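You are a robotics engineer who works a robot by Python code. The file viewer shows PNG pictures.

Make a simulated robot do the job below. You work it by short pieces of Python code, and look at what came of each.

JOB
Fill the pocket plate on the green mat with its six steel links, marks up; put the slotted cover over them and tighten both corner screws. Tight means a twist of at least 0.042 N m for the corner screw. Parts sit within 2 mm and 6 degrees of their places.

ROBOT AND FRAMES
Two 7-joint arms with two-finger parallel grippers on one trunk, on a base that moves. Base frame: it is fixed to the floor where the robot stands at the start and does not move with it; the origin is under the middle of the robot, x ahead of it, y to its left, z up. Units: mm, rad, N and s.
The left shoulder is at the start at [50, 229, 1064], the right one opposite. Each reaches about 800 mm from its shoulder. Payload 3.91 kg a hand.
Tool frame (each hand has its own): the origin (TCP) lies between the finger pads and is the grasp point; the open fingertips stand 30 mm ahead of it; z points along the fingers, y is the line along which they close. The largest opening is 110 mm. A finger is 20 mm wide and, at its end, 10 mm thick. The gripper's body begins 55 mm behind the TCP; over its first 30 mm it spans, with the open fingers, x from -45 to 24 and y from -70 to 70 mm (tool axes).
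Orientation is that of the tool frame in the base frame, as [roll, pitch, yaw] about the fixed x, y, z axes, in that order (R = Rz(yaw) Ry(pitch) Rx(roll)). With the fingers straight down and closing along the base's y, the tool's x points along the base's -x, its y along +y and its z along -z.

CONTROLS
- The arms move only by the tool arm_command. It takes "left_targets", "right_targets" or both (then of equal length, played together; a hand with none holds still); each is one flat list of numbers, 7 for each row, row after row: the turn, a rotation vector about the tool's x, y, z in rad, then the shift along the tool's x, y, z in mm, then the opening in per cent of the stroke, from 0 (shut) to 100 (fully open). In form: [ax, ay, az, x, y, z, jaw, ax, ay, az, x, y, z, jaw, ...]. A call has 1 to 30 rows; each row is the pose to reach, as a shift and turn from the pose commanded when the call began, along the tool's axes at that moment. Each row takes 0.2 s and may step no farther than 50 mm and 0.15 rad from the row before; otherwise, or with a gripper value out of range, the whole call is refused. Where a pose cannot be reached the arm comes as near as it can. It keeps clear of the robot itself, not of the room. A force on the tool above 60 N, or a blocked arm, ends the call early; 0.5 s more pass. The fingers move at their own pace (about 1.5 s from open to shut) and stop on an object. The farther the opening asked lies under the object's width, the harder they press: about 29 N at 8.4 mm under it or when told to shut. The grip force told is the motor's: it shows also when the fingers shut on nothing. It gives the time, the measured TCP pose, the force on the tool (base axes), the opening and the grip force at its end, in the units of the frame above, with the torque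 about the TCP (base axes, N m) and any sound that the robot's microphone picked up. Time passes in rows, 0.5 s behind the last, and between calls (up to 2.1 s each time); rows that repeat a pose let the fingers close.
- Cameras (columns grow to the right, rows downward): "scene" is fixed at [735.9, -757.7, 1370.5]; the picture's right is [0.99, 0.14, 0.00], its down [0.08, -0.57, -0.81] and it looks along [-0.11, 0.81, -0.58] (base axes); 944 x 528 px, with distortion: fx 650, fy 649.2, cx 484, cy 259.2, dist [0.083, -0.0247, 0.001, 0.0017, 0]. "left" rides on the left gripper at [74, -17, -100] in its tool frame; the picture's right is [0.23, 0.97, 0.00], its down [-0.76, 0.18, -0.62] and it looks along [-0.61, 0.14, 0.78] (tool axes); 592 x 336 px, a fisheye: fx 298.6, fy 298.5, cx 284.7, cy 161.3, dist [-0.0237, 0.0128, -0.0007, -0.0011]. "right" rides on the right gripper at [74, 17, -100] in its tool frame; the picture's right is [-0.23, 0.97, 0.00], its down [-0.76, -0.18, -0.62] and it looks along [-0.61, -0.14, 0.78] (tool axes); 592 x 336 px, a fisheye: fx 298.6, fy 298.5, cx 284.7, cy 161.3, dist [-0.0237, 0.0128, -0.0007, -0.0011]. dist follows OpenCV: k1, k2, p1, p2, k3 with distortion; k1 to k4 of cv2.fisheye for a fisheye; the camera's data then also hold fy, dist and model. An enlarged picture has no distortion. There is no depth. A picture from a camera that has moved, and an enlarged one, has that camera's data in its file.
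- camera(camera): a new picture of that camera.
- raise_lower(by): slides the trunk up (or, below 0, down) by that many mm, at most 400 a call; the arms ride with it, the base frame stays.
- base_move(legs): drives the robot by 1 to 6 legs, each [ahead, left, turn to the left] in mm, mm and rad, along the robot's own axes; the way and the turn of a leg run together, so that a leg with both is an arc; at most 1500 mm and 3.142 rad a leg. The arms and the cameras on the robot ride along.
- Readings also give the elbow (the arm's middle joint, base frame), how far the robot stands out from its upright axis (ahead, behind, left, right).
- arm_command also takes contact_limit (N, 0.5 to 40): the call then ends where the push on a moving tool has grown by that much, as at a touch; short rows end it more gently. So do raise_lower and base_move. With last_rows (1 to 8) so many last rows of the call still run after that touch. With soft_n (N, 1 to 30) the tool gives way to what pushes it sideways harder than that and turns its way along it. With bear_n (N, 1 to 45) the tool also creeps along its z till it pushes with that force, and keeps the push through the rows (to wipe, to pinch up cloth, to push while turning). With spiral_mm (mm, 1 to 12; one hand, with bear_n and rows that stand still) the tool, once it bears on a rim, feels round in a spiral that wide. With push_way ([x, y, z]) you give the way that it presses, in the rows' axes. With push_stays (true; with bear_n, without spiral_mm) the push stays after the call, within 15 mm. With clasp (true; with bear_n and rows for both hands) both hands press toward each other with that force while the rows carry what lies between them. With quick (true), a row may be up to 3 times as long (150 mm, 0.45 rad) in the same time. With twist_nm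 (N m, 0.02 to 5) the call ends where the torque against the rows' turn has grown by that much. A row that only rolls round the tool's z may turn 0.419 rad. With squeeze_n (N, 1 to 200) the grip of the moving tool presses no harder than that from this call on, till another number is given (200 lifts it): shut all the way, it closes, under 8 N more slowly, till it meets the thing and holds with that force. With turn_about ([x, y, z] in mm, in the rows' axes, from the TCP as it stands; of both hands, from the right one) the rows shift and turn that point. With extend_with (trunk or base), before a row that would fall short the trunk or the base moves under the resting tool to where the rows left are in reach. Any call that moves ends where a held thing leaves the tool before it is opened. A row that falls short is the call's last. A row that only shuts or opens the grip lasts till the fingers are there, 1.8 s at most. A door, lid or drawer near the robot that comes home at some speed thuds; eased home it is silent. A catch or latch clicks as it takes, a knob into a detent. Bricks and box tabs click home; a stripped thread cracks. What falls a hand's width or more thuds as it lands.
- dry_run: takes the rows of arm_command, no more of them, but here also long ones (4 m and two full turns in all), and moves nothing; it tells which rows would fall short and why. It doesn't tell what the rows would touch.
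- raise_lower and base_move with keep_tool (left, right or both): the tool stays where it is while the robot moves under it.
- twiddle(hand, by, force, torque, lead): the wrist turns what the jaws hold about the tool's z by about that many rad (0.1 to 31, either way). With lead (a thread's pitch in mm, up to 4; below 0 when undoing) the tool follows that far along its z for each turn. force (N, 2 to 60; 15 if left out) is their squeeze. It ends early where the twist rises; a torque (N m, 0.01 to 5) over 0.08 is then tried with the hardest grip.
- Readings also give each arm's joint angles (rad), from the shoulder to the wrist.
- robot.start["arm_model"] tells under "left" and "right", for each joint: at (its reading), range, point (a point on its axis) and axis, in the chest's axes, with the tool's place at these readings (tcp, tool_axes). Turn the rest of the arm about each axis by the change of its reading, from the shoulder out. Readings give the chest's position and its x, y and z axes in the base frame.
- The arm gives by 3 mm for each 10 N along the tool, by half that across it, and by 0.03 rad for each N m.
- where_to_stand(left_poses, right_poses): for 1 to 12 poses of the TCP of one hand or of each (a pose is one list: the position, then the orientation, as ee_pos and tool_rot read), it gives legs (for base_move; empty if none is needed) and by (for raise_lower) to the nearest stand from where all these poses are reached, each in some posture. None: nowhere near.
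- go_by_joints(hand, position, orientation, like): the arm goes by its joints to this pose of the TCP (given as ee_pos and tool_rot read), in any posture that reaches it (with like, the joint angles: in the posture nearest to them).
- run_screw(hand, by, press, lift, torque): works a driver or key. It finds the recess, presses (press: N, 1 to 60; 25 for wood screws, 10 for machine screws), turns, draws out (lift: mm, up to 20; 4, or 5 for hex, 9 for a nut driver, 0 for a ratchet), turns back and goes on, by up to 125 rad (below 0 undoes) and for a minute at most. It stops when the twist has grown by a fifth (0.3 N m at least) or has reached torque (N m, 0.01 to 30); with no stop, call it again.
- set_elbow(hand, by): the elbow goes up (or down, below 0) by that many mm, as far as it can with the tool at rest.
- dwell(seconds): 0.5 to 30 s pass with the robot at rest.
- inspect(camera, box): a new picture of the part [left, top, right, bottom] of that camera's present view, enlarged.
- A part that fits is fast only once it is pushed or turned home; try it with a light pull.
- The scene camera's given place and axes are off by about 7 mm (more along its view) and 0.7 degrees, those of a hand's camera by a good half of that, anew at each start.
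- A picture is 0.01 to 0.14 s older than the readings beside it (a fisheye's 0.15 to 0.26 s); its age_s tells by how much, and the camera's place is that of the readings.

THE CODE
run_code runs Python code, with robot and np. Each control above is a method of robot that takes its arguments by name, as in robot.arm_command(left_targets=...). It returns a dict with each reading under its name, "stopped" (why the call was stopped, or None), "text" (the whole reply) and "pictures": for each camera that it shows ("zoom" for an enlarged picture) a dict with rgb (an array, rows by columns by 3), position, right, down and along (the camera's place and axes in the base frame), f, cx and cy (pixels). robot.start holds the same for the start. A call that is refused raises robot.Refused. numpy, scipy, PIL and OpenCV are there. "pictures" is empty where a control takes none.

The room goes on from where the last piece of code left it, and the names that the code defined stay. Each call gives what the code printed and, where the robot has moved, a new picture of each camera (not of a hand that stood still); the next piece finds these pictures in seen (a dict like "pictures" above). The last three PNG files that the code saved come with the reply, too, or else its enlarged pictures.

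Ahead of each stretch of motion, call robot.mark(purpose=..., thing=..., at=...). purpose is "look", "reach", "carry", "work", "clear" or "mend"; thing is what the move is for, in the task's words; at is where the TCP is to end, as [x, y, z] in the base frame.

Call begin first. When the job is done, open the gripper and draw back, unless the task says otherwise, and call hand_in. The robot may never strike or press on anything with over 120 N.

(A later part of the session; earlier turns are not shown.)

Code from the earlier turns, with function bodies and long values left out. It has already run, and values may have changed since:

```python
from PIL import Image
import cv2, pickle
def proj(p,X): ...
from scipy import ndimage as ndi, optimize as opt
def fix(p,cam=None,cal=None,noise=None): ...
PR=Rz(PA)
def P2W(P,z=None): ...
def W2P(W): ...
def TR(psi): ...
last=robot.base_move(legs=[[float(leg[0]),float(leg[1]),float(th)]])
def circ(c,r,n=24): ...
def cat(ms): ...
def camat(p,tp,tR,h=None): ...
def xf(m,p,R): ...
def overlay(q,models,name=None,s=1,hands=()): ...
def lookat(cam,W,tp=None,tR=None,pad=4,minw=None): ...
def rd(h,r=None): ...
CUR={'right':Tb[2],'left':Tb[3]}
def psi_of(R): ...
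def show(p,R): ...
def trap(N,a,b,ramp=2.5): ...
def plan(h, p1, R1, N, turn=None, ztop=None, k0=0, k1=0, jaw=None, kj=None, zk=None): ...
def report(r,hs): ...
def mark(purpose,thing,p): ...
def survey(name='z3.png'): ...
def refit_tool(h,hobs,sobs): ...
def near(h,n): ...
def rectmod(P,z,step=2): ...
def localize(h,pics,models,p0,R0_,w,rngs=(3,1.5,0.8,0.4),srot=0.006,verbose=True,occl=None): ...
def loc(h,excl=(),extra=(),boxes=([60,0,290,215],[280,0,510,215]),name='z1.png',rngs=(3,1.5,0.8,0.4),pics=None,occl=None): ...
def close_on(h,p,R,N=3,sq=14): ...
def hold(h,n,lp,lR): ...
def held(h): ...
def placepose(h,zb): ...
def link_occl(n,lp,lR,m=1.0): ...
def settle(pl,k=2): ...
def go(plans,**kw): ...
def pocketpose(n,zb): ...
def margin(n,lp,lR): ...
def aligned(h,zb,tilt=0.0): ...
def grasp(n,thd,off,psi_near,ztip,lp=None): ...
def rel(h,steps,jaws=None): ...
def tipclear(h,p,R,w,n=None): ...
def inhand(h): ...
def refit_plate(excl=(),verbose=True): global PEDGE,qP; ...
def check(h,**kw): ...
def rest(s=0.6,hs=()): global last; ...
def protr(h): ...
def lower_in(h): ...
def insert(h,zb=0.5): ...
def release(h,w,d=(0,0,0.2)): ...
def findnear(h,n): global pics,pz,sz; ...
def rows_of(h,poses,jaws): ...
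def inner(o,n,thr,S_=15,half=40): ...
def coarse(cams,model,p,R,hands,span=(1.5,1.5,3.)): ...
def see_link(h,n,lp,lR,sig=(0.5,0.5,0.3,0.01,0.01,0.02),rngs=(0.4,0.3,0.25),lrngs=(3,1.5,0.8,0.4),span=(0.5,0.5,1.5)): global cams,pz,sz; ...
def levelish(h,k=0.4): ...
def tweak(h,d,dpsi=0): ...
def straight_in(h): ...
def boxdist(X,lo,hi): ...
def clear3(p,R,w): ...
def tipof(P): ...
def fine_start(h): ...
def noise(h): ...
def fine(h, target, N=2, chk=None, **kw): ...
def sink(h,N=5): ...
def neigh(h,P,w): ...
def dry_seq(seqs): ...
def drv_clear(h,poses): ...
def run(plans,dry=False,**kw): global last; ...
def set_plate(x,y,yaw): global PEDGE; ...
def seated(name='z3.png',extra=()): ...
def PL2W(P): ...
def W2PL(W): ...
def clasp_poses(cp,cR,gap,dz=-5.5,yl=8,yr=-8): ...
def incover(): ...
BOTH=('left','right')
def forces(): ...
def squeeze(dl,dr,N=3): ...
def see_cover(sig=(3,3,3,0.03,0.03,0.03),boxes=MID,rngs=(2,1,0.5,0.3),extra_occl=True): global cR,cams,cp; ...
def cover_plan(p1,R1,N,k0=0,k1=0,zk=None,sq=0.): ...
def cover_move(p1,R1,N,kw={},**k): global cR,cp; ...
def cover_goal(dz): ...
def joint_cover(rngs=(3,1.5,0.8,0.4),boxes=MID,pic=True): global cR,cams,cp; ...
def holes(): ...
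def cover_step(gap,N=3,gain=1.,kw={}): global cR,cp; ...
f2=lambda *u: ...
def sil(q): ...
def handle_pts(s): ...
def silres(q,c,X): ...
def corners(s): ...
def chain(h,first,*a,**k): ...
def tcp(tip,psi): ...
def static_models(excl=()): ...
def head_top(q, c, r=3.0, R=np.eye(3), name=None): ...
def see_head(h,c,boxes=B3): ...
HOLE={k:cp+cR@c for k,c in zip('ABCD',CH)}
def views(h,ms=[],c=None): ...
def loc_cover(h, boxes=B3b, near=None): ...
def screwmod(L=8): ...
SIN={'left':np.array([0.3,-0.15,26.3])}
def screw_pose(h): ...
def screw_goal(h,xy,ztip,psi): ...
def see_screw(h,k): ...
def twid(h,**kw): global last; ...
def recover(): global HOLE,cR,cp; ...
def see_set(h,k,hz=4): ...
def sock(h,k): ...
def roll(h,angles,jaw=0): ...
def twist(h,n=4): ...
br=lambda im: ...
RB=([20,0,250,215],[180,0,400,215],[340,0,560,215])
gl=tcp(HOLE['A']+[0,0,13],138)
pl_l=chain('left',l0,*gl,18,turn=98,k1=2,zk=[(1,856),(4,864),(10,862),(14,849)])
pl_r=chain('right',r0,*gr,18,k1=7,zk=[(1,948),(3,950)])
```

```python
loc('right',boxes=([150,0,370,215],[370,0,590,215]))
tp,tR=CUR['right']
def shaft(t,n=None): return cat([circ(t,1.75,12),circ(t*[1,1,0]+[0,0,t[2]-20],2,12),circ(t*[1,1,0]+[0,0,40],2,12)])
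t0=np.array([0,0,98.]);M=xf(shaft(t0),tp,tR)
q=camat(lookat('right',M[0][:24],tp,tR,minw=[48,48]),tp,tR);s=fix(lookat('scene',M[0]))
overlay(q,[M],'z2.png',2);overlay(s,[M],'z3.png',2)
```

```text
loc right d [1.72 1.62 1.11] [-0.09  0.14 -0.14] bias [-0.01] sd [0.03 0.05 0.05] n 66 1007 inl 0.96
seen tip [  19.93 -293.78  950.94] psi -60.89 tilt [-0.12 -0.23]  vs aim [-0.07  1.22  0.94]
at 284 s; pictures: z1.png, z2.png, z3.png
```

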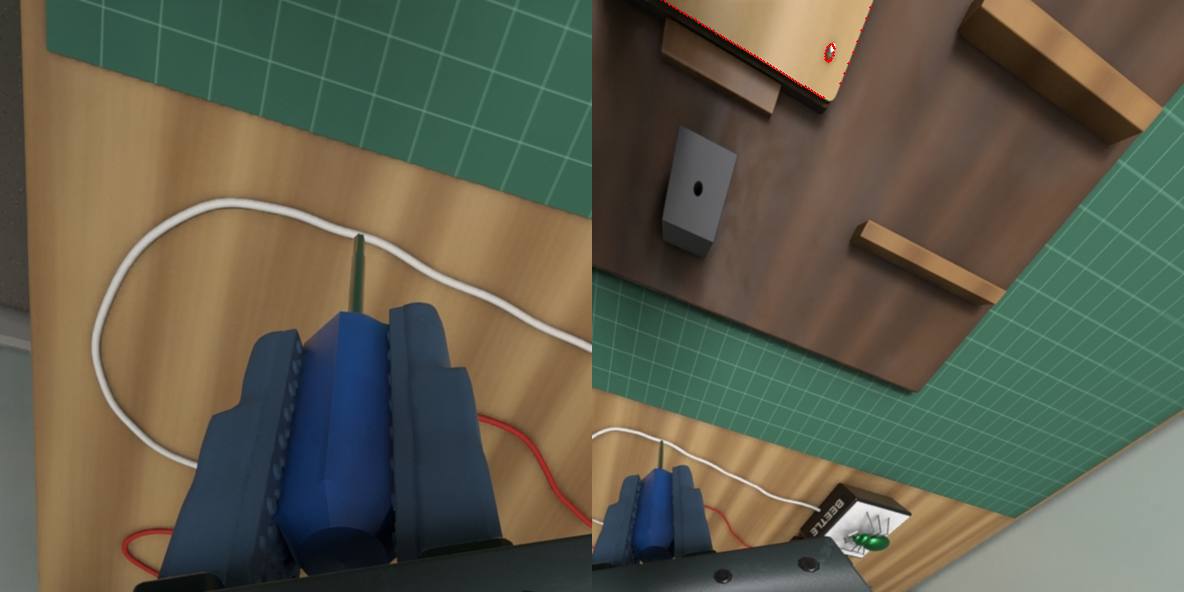

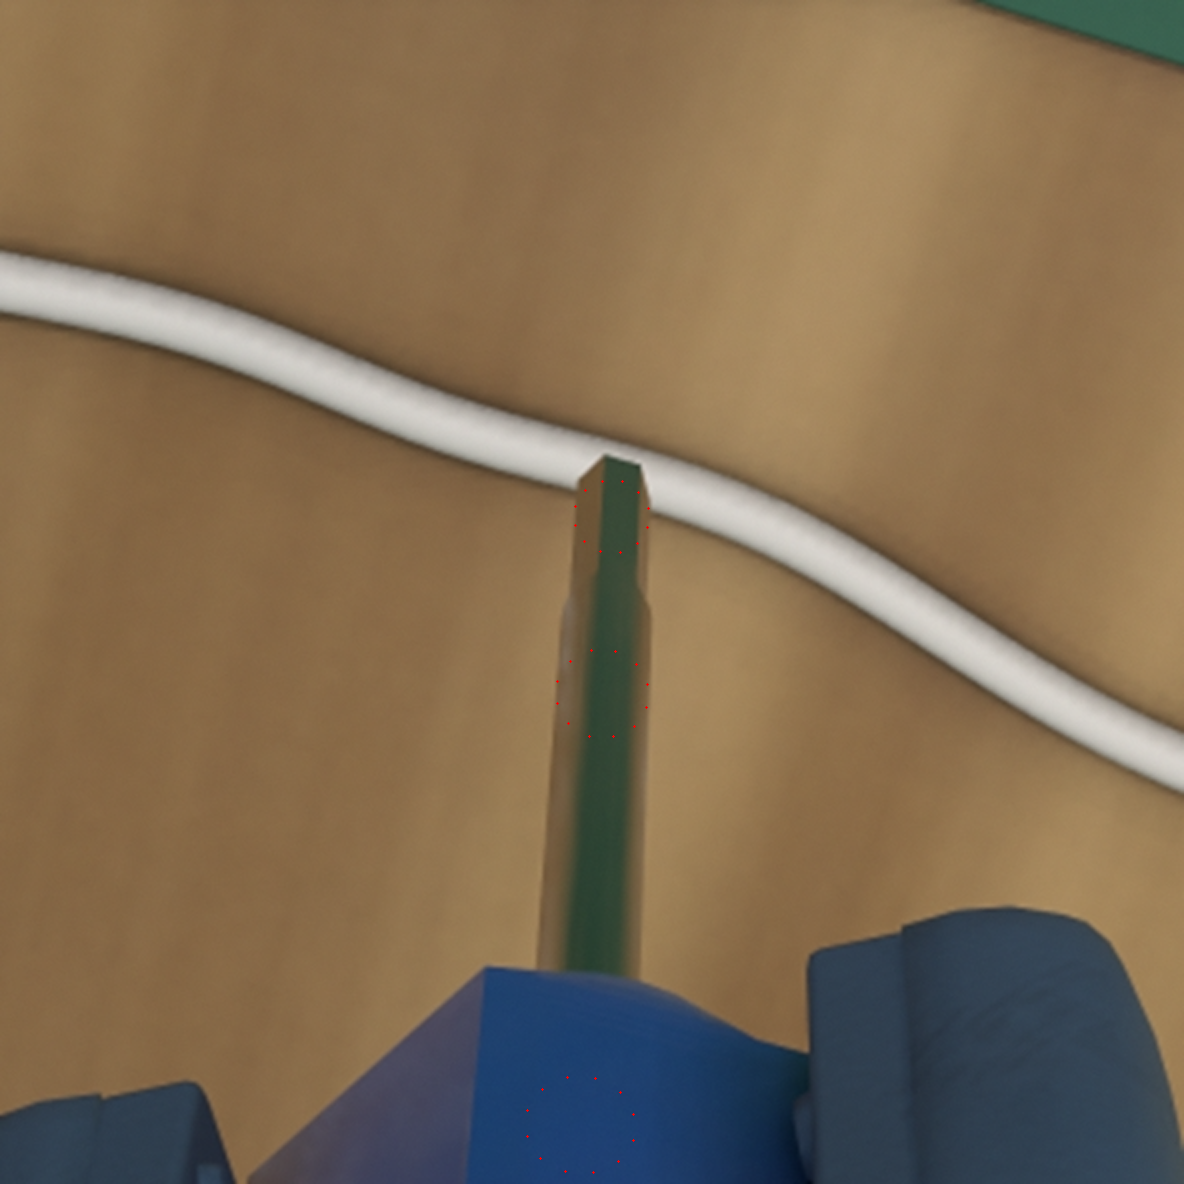

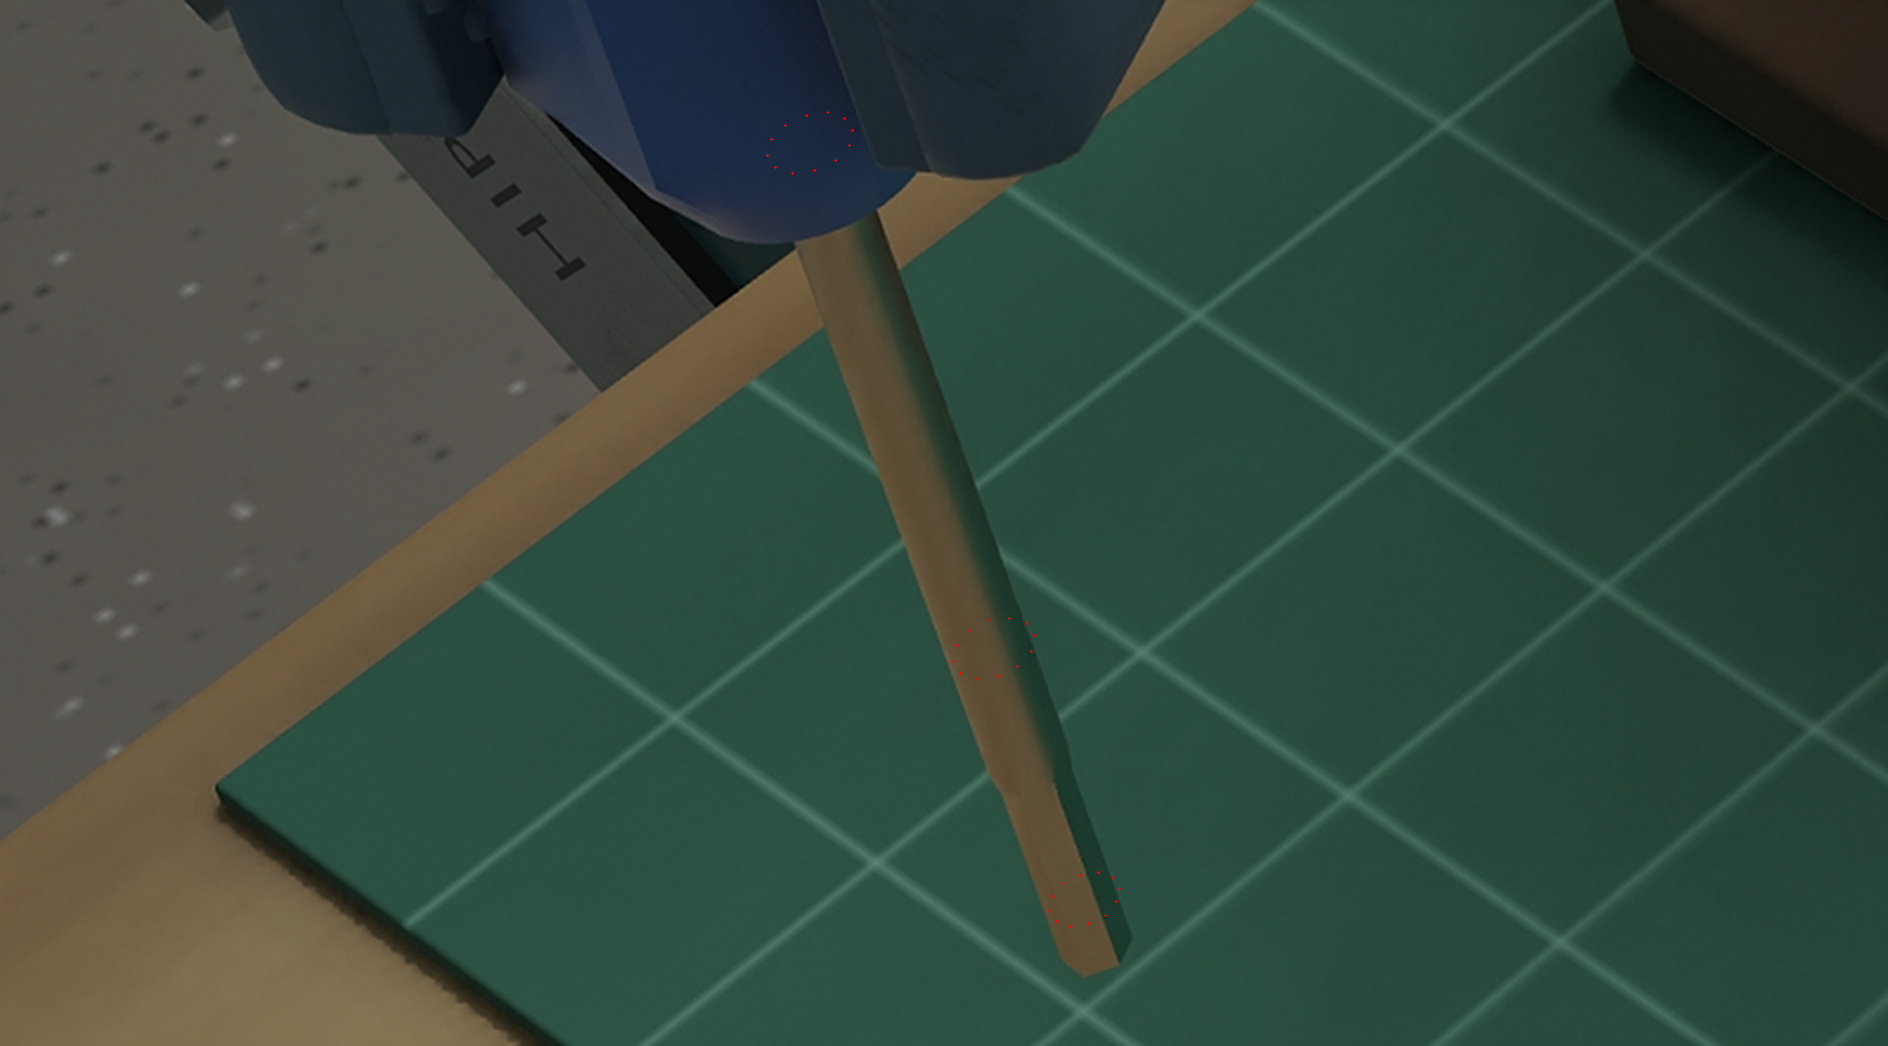

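```python
def hexa(c,r,a0=0): a=np.radians(a0+np.arange(6)*60);return np.array(c)+np.c_[r*np.cos(a),r*np.sin(a),np.zeros(6)]
obs=[(q,[(579,482),(606,455),(640,464)]),(s,[(1063,958),(1084,976),(1119,965),(1132,938)])]
def res(x):
    X=hexa(x[:3],x[3],x[4])@tR.T+tp;o=[]
    for c_,us in obs:
        U=proj(c_,X)
        for u in us: d=U-f2(*u);o.append(d[np.argmin((d**2).sum(1))])
    return np.concatenate(o)
r=opt.least_squares(res,[0,0,101.5,1.7,0]);print(r.x,r.fun.round(1));DT=r.x[:3];DA=r.x[4]
def drv_goal(p,psi): R=TR(psi);return p-R@DT,R
def drv_tip(): return CUR['right'][0]+CUR['right'][1]@DT
HEAD={'A':HOLE['A']+PR@[0.3,0.1,6.6]}
gr=drv_goal(HEAD['A']+[0,0,7],-50);gl=tcp(P2W([-40,330],930),20)
l0=rel('left',[[0,0,3],[0,0,11],[0,3,26]])
pl_l=chain('left',l0,*gl,19,turn=62,k1=3,zk=[(2,885),(6,922)])
pl_r=plan('right',*gr,22,k0=6,k1=3,zk=[(6,951),(14,951),(17,940)])
for a,b in zip(pl_l[0],pl_r[0]): print(show(*a),'|',W2P(b[0]+b[1]@DT))
run({'left':pl_l,'right':pl_r},dry=True)
```

```text
[ -0.24  -0.02 101.76   1.75   0.41] [-0.7 -0.9 -0.6  0.3  0.2  1.4  0.4  0.8  0.3 -0.3  0.1 -0.3  0.5 -0.2]
tip [-55.44 -82.8  828.61] psi -42.12 tilt [ 0.07 -0.27] | [  19.87 -294.28  879.19]
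tip [-55.44 -82.8  836.61] psi -42.12 tilt [ 0.07 -0.27] | [  19.87 -294.28  879.2 ]
tip [-55.44 -79.8  851.61] psi -42.12 tilt [ 0.07 -0.27] | [  19.87 -294.28  879.21]
tip [-55.32 -76.47 865.23] psi -41.01 tilt [ 0.07 -0.27] | [  19.87 -294.28  879.23]
tip [-54.94 -66.49 885.  ] psi -37.68 tilt [ 0.07 -0.26] | [  19.87 -294.28  879.24]
tip [-54.31 -49.86 897.44] psi -33.24 tilt [ 0.07 -0.25] | [  19.87 -294.28  879.24]
tip [-53.44 -26.58 908.97] psi -28.81 tilt [ 0.07 -0.24] | [  18.94 -291.67  879.24]
tip [-52.31   3.36 917.76] psi -24.37 tilt [ 0.07 -0.22] | [  16.16 -283.84  879.24]
tip [-50.93  39.95 922.  ] psi -19.93 tilt [ 0.07 -0.2 ] | [  11.51 -270.8   879.24]
tip [-49.32  82.52 923.3 ] psi -15.50 tilt [ 0.07 -0.18] | [   4.99 -252.55  879.24]
tip [-47.72 125.1  924.46] psi -11.06 tilt [ 0.06 -0.16] | [  -3.4  -229.09  879.24]
tip [-46.12 167.68 925.5 ] psi -6.62 tilt [ 0.06 -0.14] | [ -13.09 -201.99  879.24]
tip [-44.51 210.25 926.42] psi -2.18 tilt [ 0.05 -0.12] | [ -22.79 -174.89  879.24]
tip [-43.13 246.84 927.22] psi 2.25 tilt [ 0.05 -0.1 ] | [ -32.48 -147.78  879.24]
tip [-42.01 276.78 927.91] psi 6.69 tilt [ 0.04 -0.08] | [ -40.87 -124.32  877.4 ]
tip [-41.13 300.06 928.5 ] psi 11.13 tilt [ 0.03 -0.05] | [ -47.39 -106.07  873.11]
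tip [-40.5  316.69 928.98] psi 15.56 tilt [ 0.01 -0.03] | [-52.04 -93.03 868.24]
tip [-40.13 326.67 929.36] psi 18.89 tilt [ 0.   -0.01] | [-54.83 -85.2  862.05]
tip [-40.   330.   929.65] psi 20.00 tilt [-0.  0.] | [-55.75 -82.58 853.85]
tip [-40.   330.   929.85] psi 20.00 tilt [-0.  0.] | [-55.75 -82.58 845.59]
tip [-40.   330.   929.96] psi 20.00 tilt [-0.  0.] | [-55.75 -82.58 839.21]
tip [-40. 330. 930.] psi 20.00 tilt [-0.  0.] | [-55.75 -82.58 836.65]
DRY every row is in reach
at 284 s; pictures: scene
```

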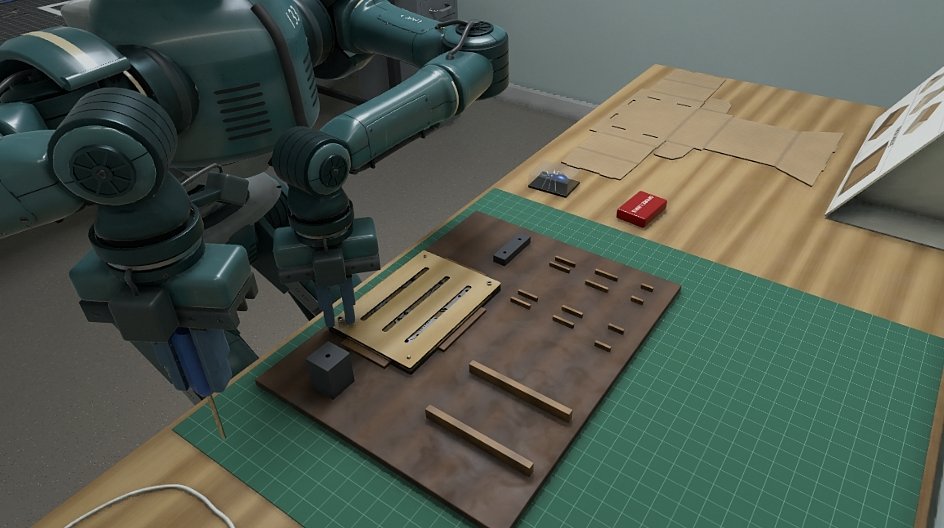

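```python
gr=drv_goal(HEAD['A']+[0,0,6],-21.4)
pl_r=plan('right',*gr,22,k0=6,k1=3,zk=[(6,951),(14,951),(17,940)])
mark('carry','screwdriver to the corner screw',gr[0])
go({'left':pl_l,'right':pl_r});rest(0.8,BOTH)
def see_bit(k,hz,rec=True):
    if rec: recover()
    loc('right',boxes=RB,name=None);tp,tR=CUR['right'];t=drv_tip();c=HOLE[k]+[0,0,hz];print('bit minus head',(t-c)@PR)
    H=hexa(DT,1.75,DA)@tR.T+tp
    q,s=views('right',[circ(HOLE[k],3.3),circ(c,3),(H,H)],c=c)
    a=head_top(q,c);i1=head_top.im;b=head_top(s,c);Image.fromarray(np.hstack([i1,head_top.im])).save('z1.png');print('head minus hole',(a-HOLE[k])@PR,(b-HOLE[k])@PR)
    return q,s
q,s=see_bit('A',6.6)
```

```text
aim  tip [-40. 330. 930.] psi 20.00 tilt [-0.  0.]
aim  tip [-55.97 -82.47 907.41] psi -21.40 tilt [0. 0.]
stopped: None t 289.0 ["left joints allow a turn about the tool's z of: [1.047, -4.887]", "right joints allow a turn about the tool's z of: [4.189, -1.92]"]
left read tip [-41.87 328.75 931.45] psi 20.29 tilt [ 0.01 -0.03] F [0.0, 0.4, 0.5] T [0.01, -0.01, 0.0] w 13.0 0.0 
   q [1.714, 1.075, -1.433, 2.079, -1.381, 1.768, -1.902] elbow [-244.2   542.04 1089.9 ] chest z 1062.9
right read tip [-58.58 -86.04 906.61] psi -21.30 tilt [-0.11  0.2 ] F [0.2, -0.3, -1.0] T [-0.01, -0.01, -0.03] w 19.4 29.0 
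   q [1.709, 0.871, -1.454, 2.34, -1.349, 1.663, -1.143] elbow [ -59.09 -386.59 1091.7 ] chest z 1062.9
left F [0.6, -0.2, 0.3] T [0.04, 0.0, 0.02] w 13.0 t 289.8
right F [0.6, -0.1, -0.4] T [-0.01, 0.01, -0.04] w 19.4 t 289.8
fit [ -1.62   0.32 822.54] rot [-0.12 -0.03  0.02] d [-0.45  0.49 -0.56] sd [0.04 0.13 0.12] [0.01 0.01 0.01] bias [0.02] n [407] inl 0.86
cover moved [ 0. -0.  0.]
loc right d [-0.14 -0.36  0.56] [0.19 0.12 0.15] bias [0.03] sd [0.01 0.03 0.03] n 481 643 inl 0.83
seen tip [-57.32 -84.62 907.52] psi -21.20 tilt [-0.25  0.22]  vs aim [-1.35 -2.15  0.11]
bit minus head [-1.36 -1.76  6.12]
head minus hole [ 1.77 -1.47  6.6 ] [0.82 0.84 6.6 ]
at 290 s; pictures: scene, right, left, z2.png, z3.png, z1.png
```

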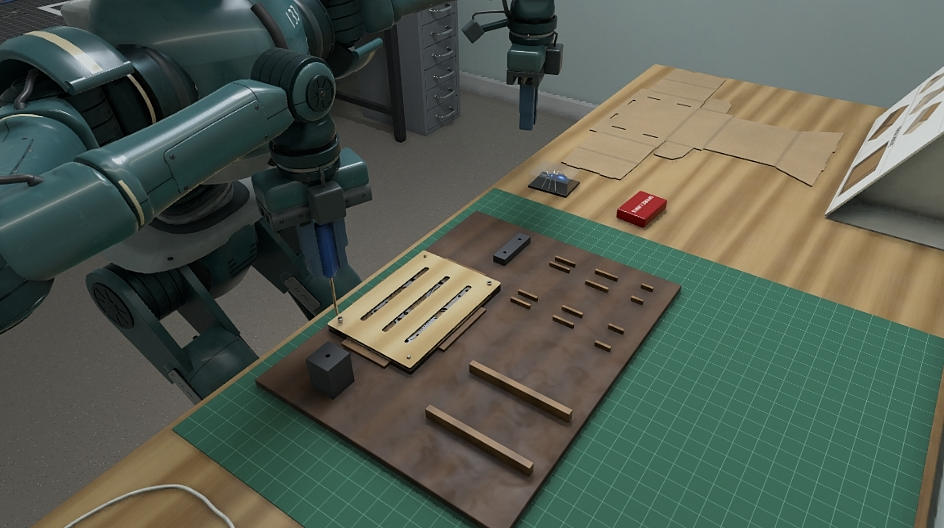

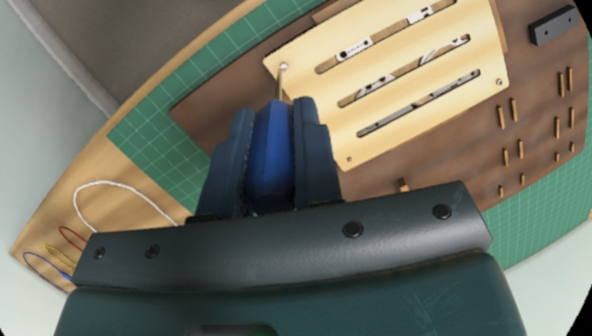

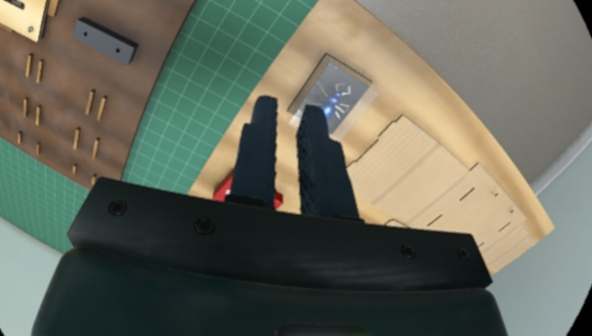

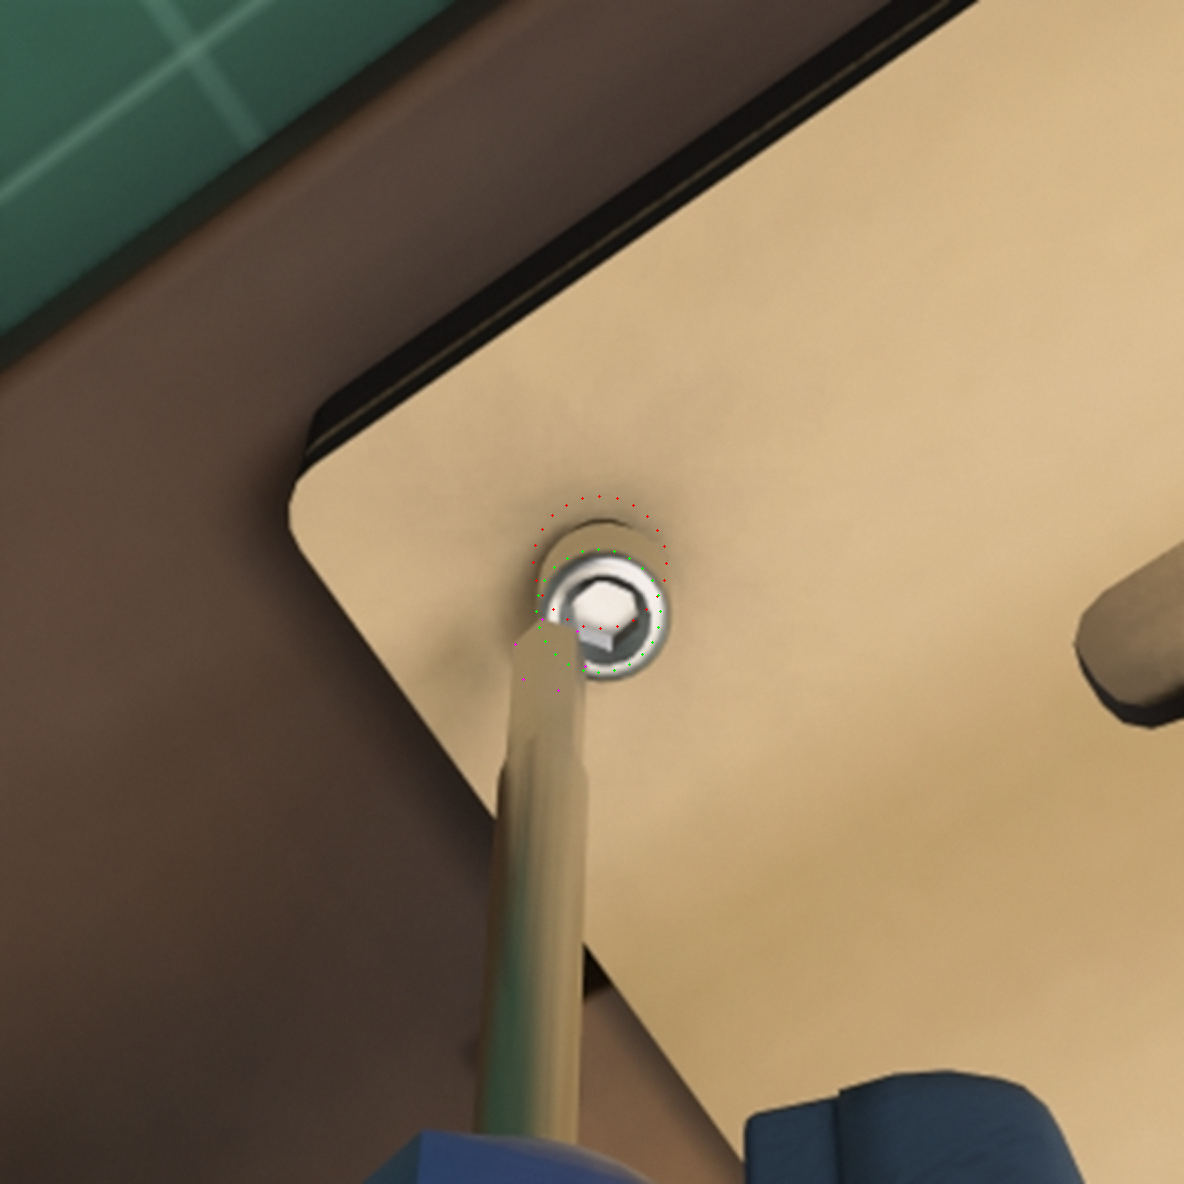

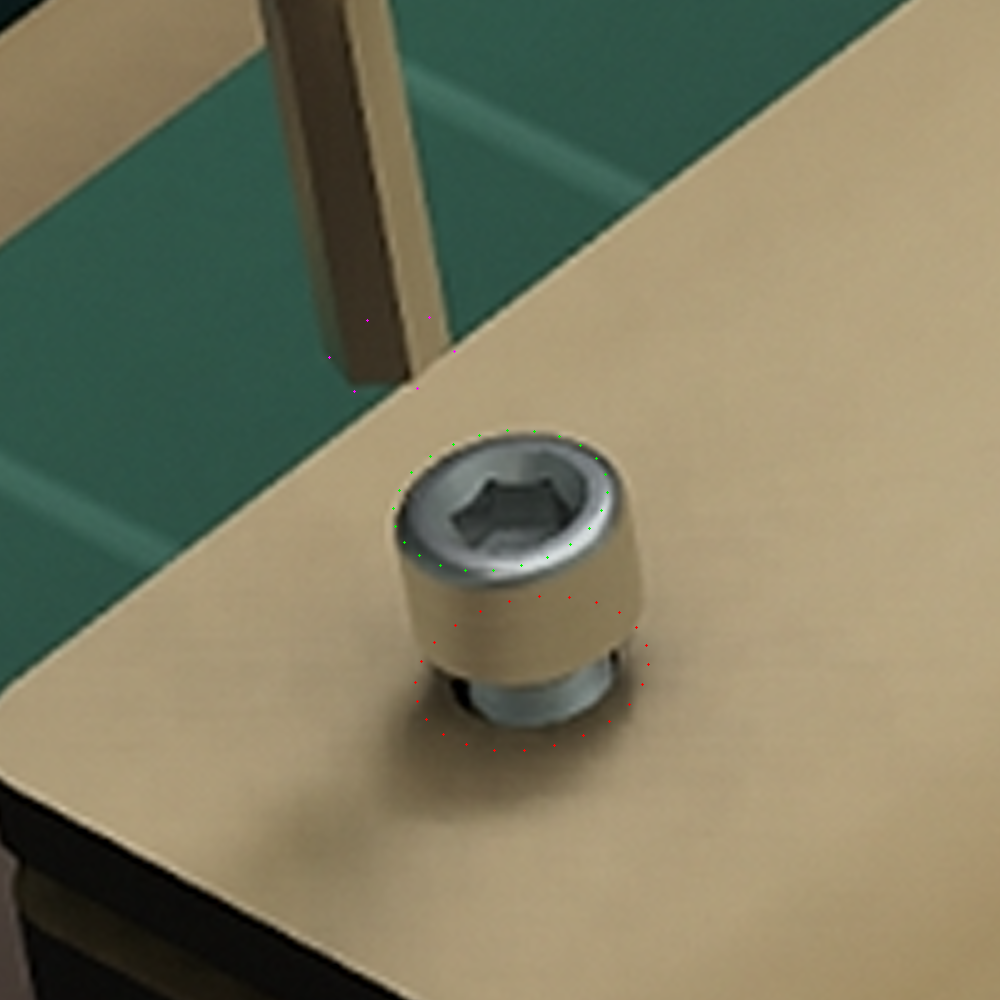

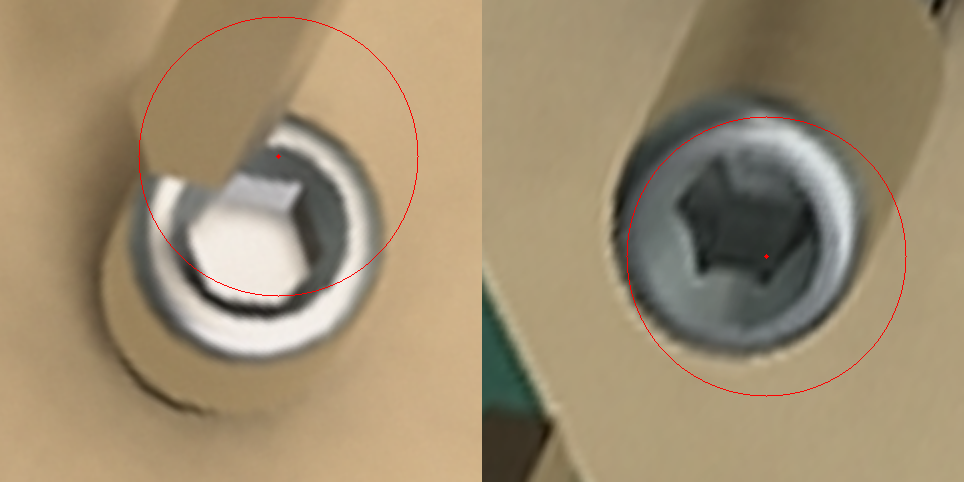

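```python
OFF={'A':PR@[0.35,0.1,0]}
g=drv_goal(HOLE['A']+OFF['A']+[0,0,6.6+4],-21.4)
go({'right':plan('right',*g,3)});rest(0.7)
loc('right',boxes=RB,name=None);e=(drv_tip()-HOLE['A']-OFF['A']-[0,0,6.6])@PR;print(e);assert np.hypot(*e[:2])<1.2 and 3<e[2]<6
def screw(**kw):
    global last,lastscrew
    t0=last['time_s'];lastscrew=last=robot.run_screw(hand='right',**kw)
    print('\n'.join(l for l in last['text'].split('\n') if not l.startswith(('left_','trunk','robot x','stands','chest'))));print('took',last['time_s']-t0,'stopped',last['stopped'])
    CUR['right']=rd('right');print('read',show(*CUR['right']))
mark('work','corner screw',CUR['right'][0]-[0,0,9])
screw(by=22,press=10,lift=5,torque=0.08)
rest(0.6,['right']);q,s=see_bit('A',4.3)
```

```text
aim  tip [-55.92 -82.48 905.4 ] psi -21.40 tilt [-0.  0.]
stopped: None t 290.7 ["right joints allow a turn about the tool's z of: [4.189, -1.92]"]
right read tip [-57.62 -82.75 905.81] psi -21.30 tilt [ 0.09 -0.25] F [0.6, 0.0, -0.4] T [-0.02, 0.04, 0.0] w 19.4 29.0 
   q [1.705, 0.855, -1.459, 2.335, -1.36, 1.667, -1.134] elbow [ -52.79 -379.87 1092.3 ] chest z 1062.9
loc right d [ 0.89 -0.13  0.25] [-0.05  0.04  0.16] bias [0.03] sd [0.01 0.03 0.03] n 472 643 inl 0.83
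seen tip [-55.98 -82.35 905.86] psi -21.20 tilt [ 0.03 -0.19]  vs aim [-0.07  0.13  0.46]
[-0.03 -0.12  4.46]
time_s: 353.1
right_ee_pos: [472.5, -185.2, 937.0]
right_tool_rot: [-3.138, -0.004, -1.26]
right_contact_force: [0.1, 0.3, -0.5]
right_ft_torque: [0.01, 0.04, 0.05]
right_grip_width: 19.4
right_gripper_force: 28.4
right_joint angles: [1.611, 0.85, -1.36, 2.34, -1.388, 1.726, 2.459]
right_elbow: [346.8, -456.0, 1079.2]
turned: 6.65
took 61.700000000000045 stopped None
read tip [-57.69 -82.94 906.11] psi 133.46 tilt [ 0.31 -0.02]
right F [0.9, 0.3, -0.6] T [0.03, 0.0, -0.04] w 19.4 t 353.7
fit [ -1.34   0.4  822.61] rot [-0.26 -0.04  0.03] d [-0.17  0.57 -0.49] sd [0.04 0.13 0.12] [0.01 0.01 0.01] bias [0.01] n [405] inl 0.85
cover moved [0.23 0.14 0.  ]
loc right d [ 1.16  0.09 -0.18] [-0.14 -0.09  0.12] bias [-0.02] sd [0.03 0.04 0.05] n 398 225 inl 0.78
seen tip [-56.7  -82.45 905.88] psi 133.58 tilt [ 0.45 -0.12]  vs aim [ 0.99  0.5  -0.23]
bit minus head [-0.27  0.02  6.81]
head minus hole [0.08 0.76 4.3 ] [-0.18  1.86  4.3 ]
at 354 s; pictures: scene, right, z2.png, z3.png, z1.png
```

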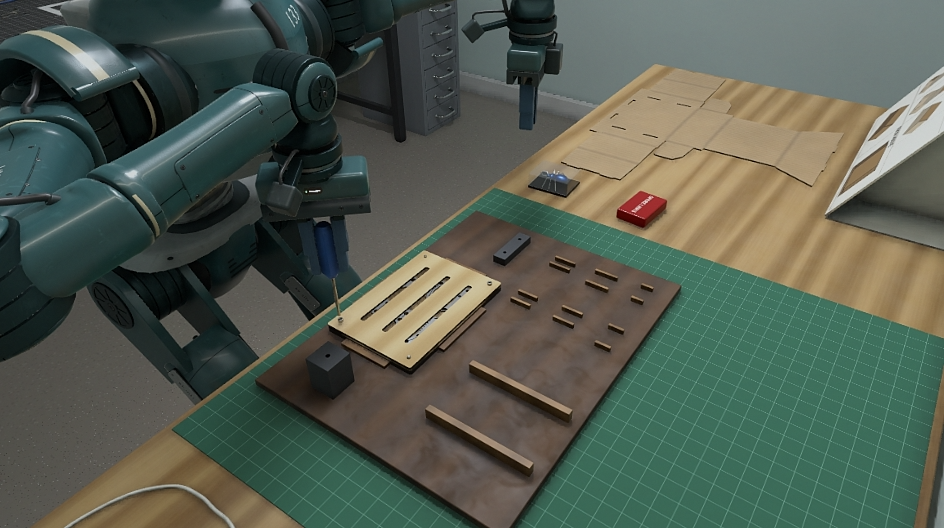

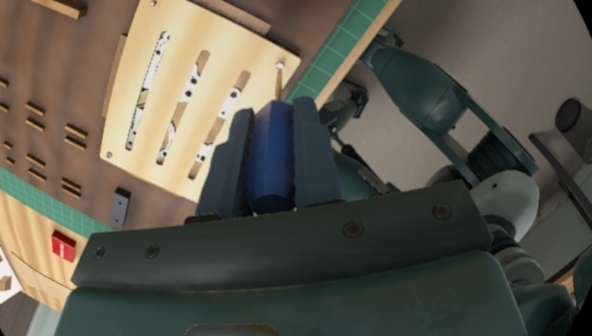

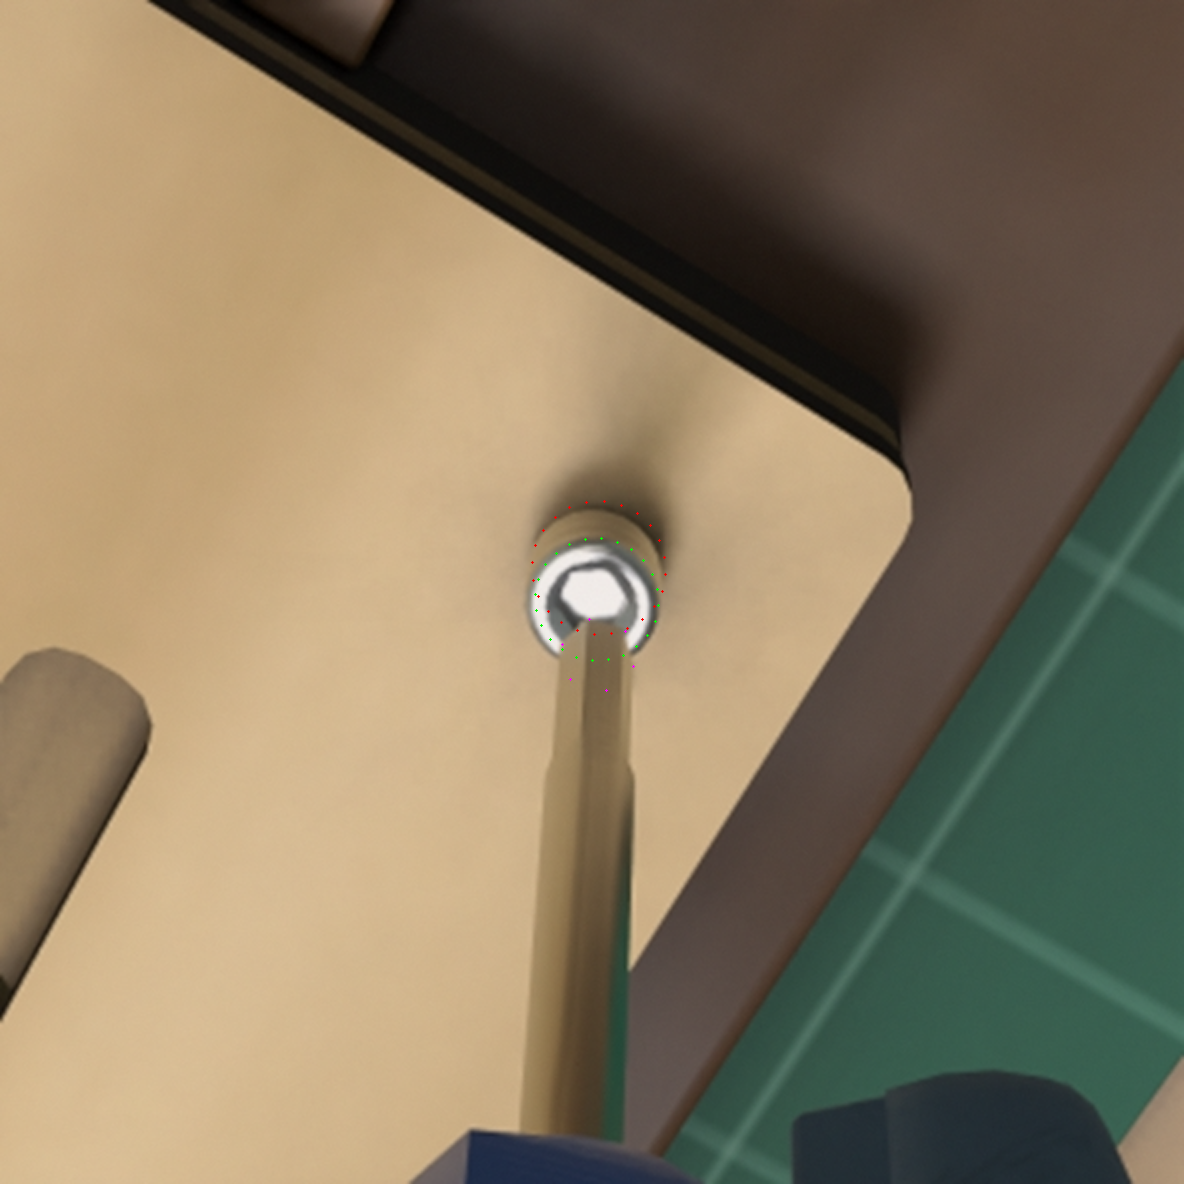

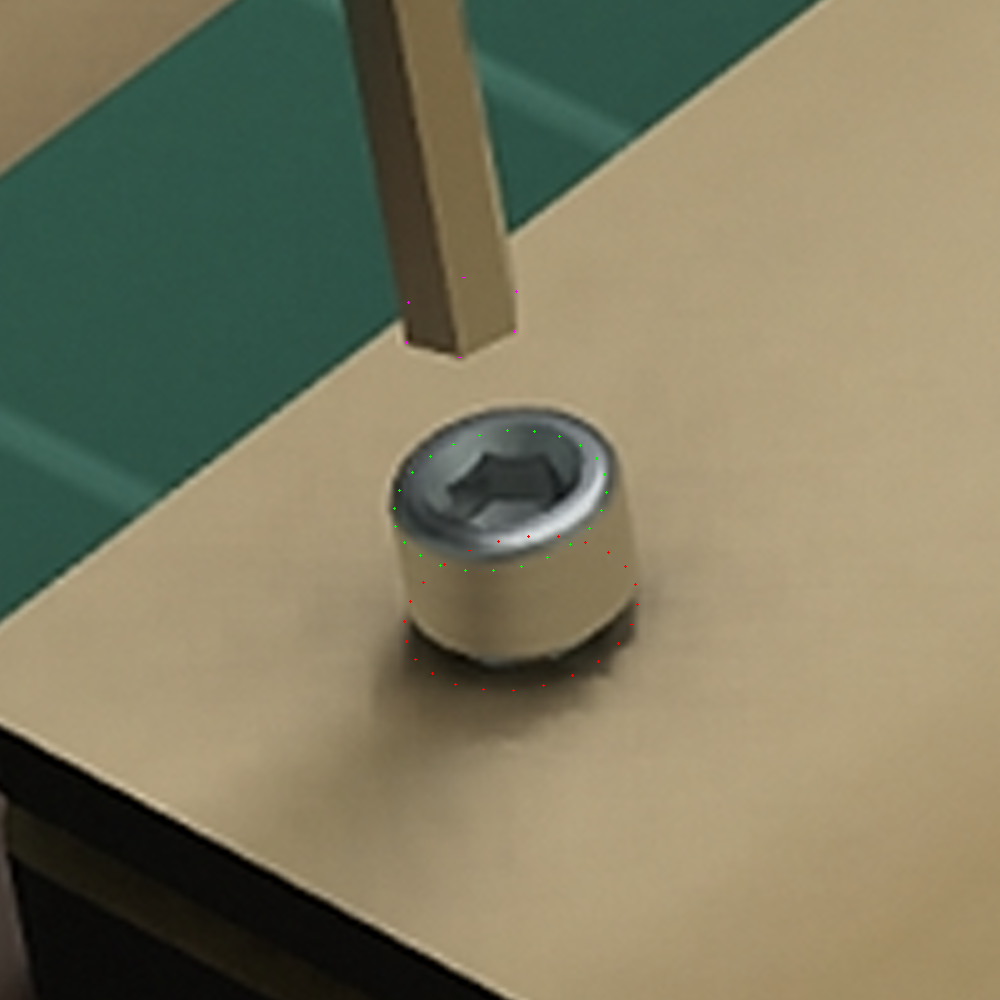

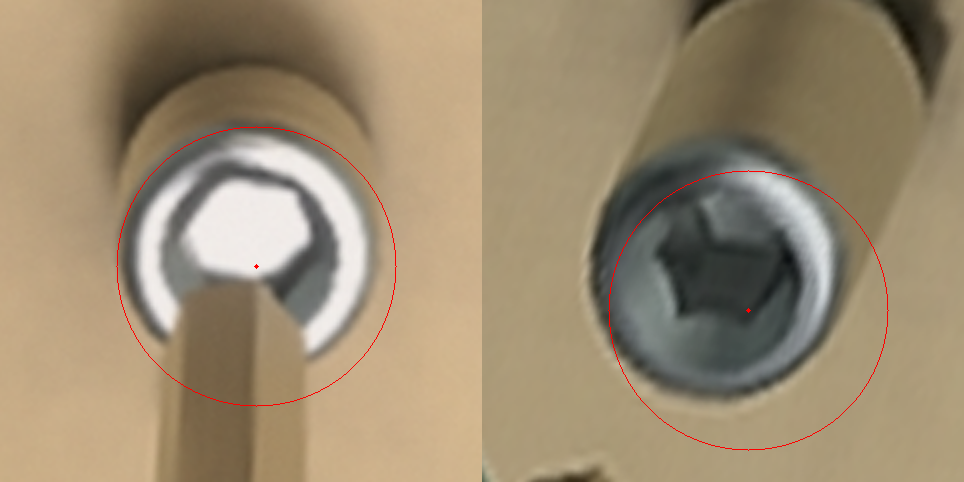

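```python
def hex_angle(q,c,mask=None):
    g=np.arange(-3,3.001,0.04);xx,yy=np.meshgrid(g,g);X=c+np.c_[xx.ravel(),yy.ravel(),0*xx.ravel()]@PR.T
    u=proj(q,X).reshape(len(g),len(g),2).astype(np.float32);v=np.sqrt(cv2.remap(q['rgb'],u[...,0],u[...,1],cv2.INTER_CUBIC).mean(2))
    G=ndi.gaussian_filter(v,2,order=(0,1))+1j*ndi.gaussian_filter(v,2,order=(1,0));d=(q['position']-c)@PR;az=np.arctan2(d[1],d[0])
    w=abs(G)**2*(np.hypot(xx,yy)<1.85)*(abs(np.cos(np.angle(G)-az))>0.2);m=(w*np.exp(6j*np.angle(G))).sum()/w.sum()
    return (np.degrees(np.angle(m))/6+30)%60,abs(m)
def sock_scene(k,hz,n=4):
    c=HOLE[k]+OFF[k]+[0,0,hz];ps=[fix(lookat('scene',c[None])) for _ in range(n)];p=dict(ps[0]);p['rgb']=np.mean([x['rgb'] for x in ps],0).astype(np.float32);a=hex_angle(p,c);print('socket corners at %.1f deg (q %.2f)'%a);return a[0]
a=sock_scene('A',5.3);print(hex_angle(q,HOLE['A']+OFF['A']+[0,0,5.3]))
def spin(deg,step=0.4,**kw):
    # pure roll about the tool's z; deg>0 is clockwise from above
    global last
    A=np.radians(deg);N=int(np.ceil(abs(A)/step))+2;an=A*trap(N,0,N,2.);assert abs(np.diff(np.r_[0,an])).max()<0.419
    r0=rd('right');t0=last['time_s'];last=robot.arm_command(right_targets=[float(v) for x in an for v in(0,0,x,0,0,0,0)],**kw);r1=rd('right')
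    p,R=CUR['right'];CUR['right']=(p+r1[0]-r0[0],r1[1]@r0[1].T@R);report(last,['right']);print('took',last['time_s']-t0,[l for l in last['text'].split('\n') if 'sound' in l or 'heard' in l])
psi=psi_of(CUR['right'][1])-360;print(psi,a)
assert 25<a<45
spin(psi-a);rest(0.7);q,s=see_bit('A',5.3)
```

```text
socket corners at 37.8 deg (q 0.31)
(np.float64(36.99724457919084), np.float64(0.5214840548055866))
-226.41634368951802 37.761616
stopped: None t 357.0 ["right joints allow a turn about the tool's z of: [5.236, -0.873]"]
right read tip [-58.59 -84.03 905.91] psi 37.61 tilt [ 0.41 -0.16] F [0.5, 0.3, -0.6] T [-0.04, 0.02, 0.0] w 19.4 29.3 
   q [1.522, 0.829, -1.262, 2.342, -1.41, 1.792, -2.133] elbow [ -45.35 -375.04 1056.3 ] chest z 1063.1
took 3.3000000000000114 []
fit [ -1.33   0.38 822.63] rot [-0.26 -0.04  0.03] d [-0.38  0.42 -0.47] sd [0.04 0.13 0.12] [0.01 0.01 0.01] bias [0.01] n [406] inl 0.84
cover moved [-0.  0.  0.]
loc right d [1.79 0.84 0.03] [ 0.02  0.   -0.14] bias [0.06] sd [0.02 0.02 0.03] n 279 710 inl 0.92
seen tip [-56.9  -82.29 905.87] psi 37.47 tilt [ 0.35 -0.21]  vs aim [0.65 1.17 0.09]
bit minus head [-0.24 -0.01  5.8 ]
head minus hole [0.61 0.35 5.3 ] [0.75 1.09 5.3 ]
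at 358 s; pictures: scene, right, z2.png, z3.png, z1.png
```

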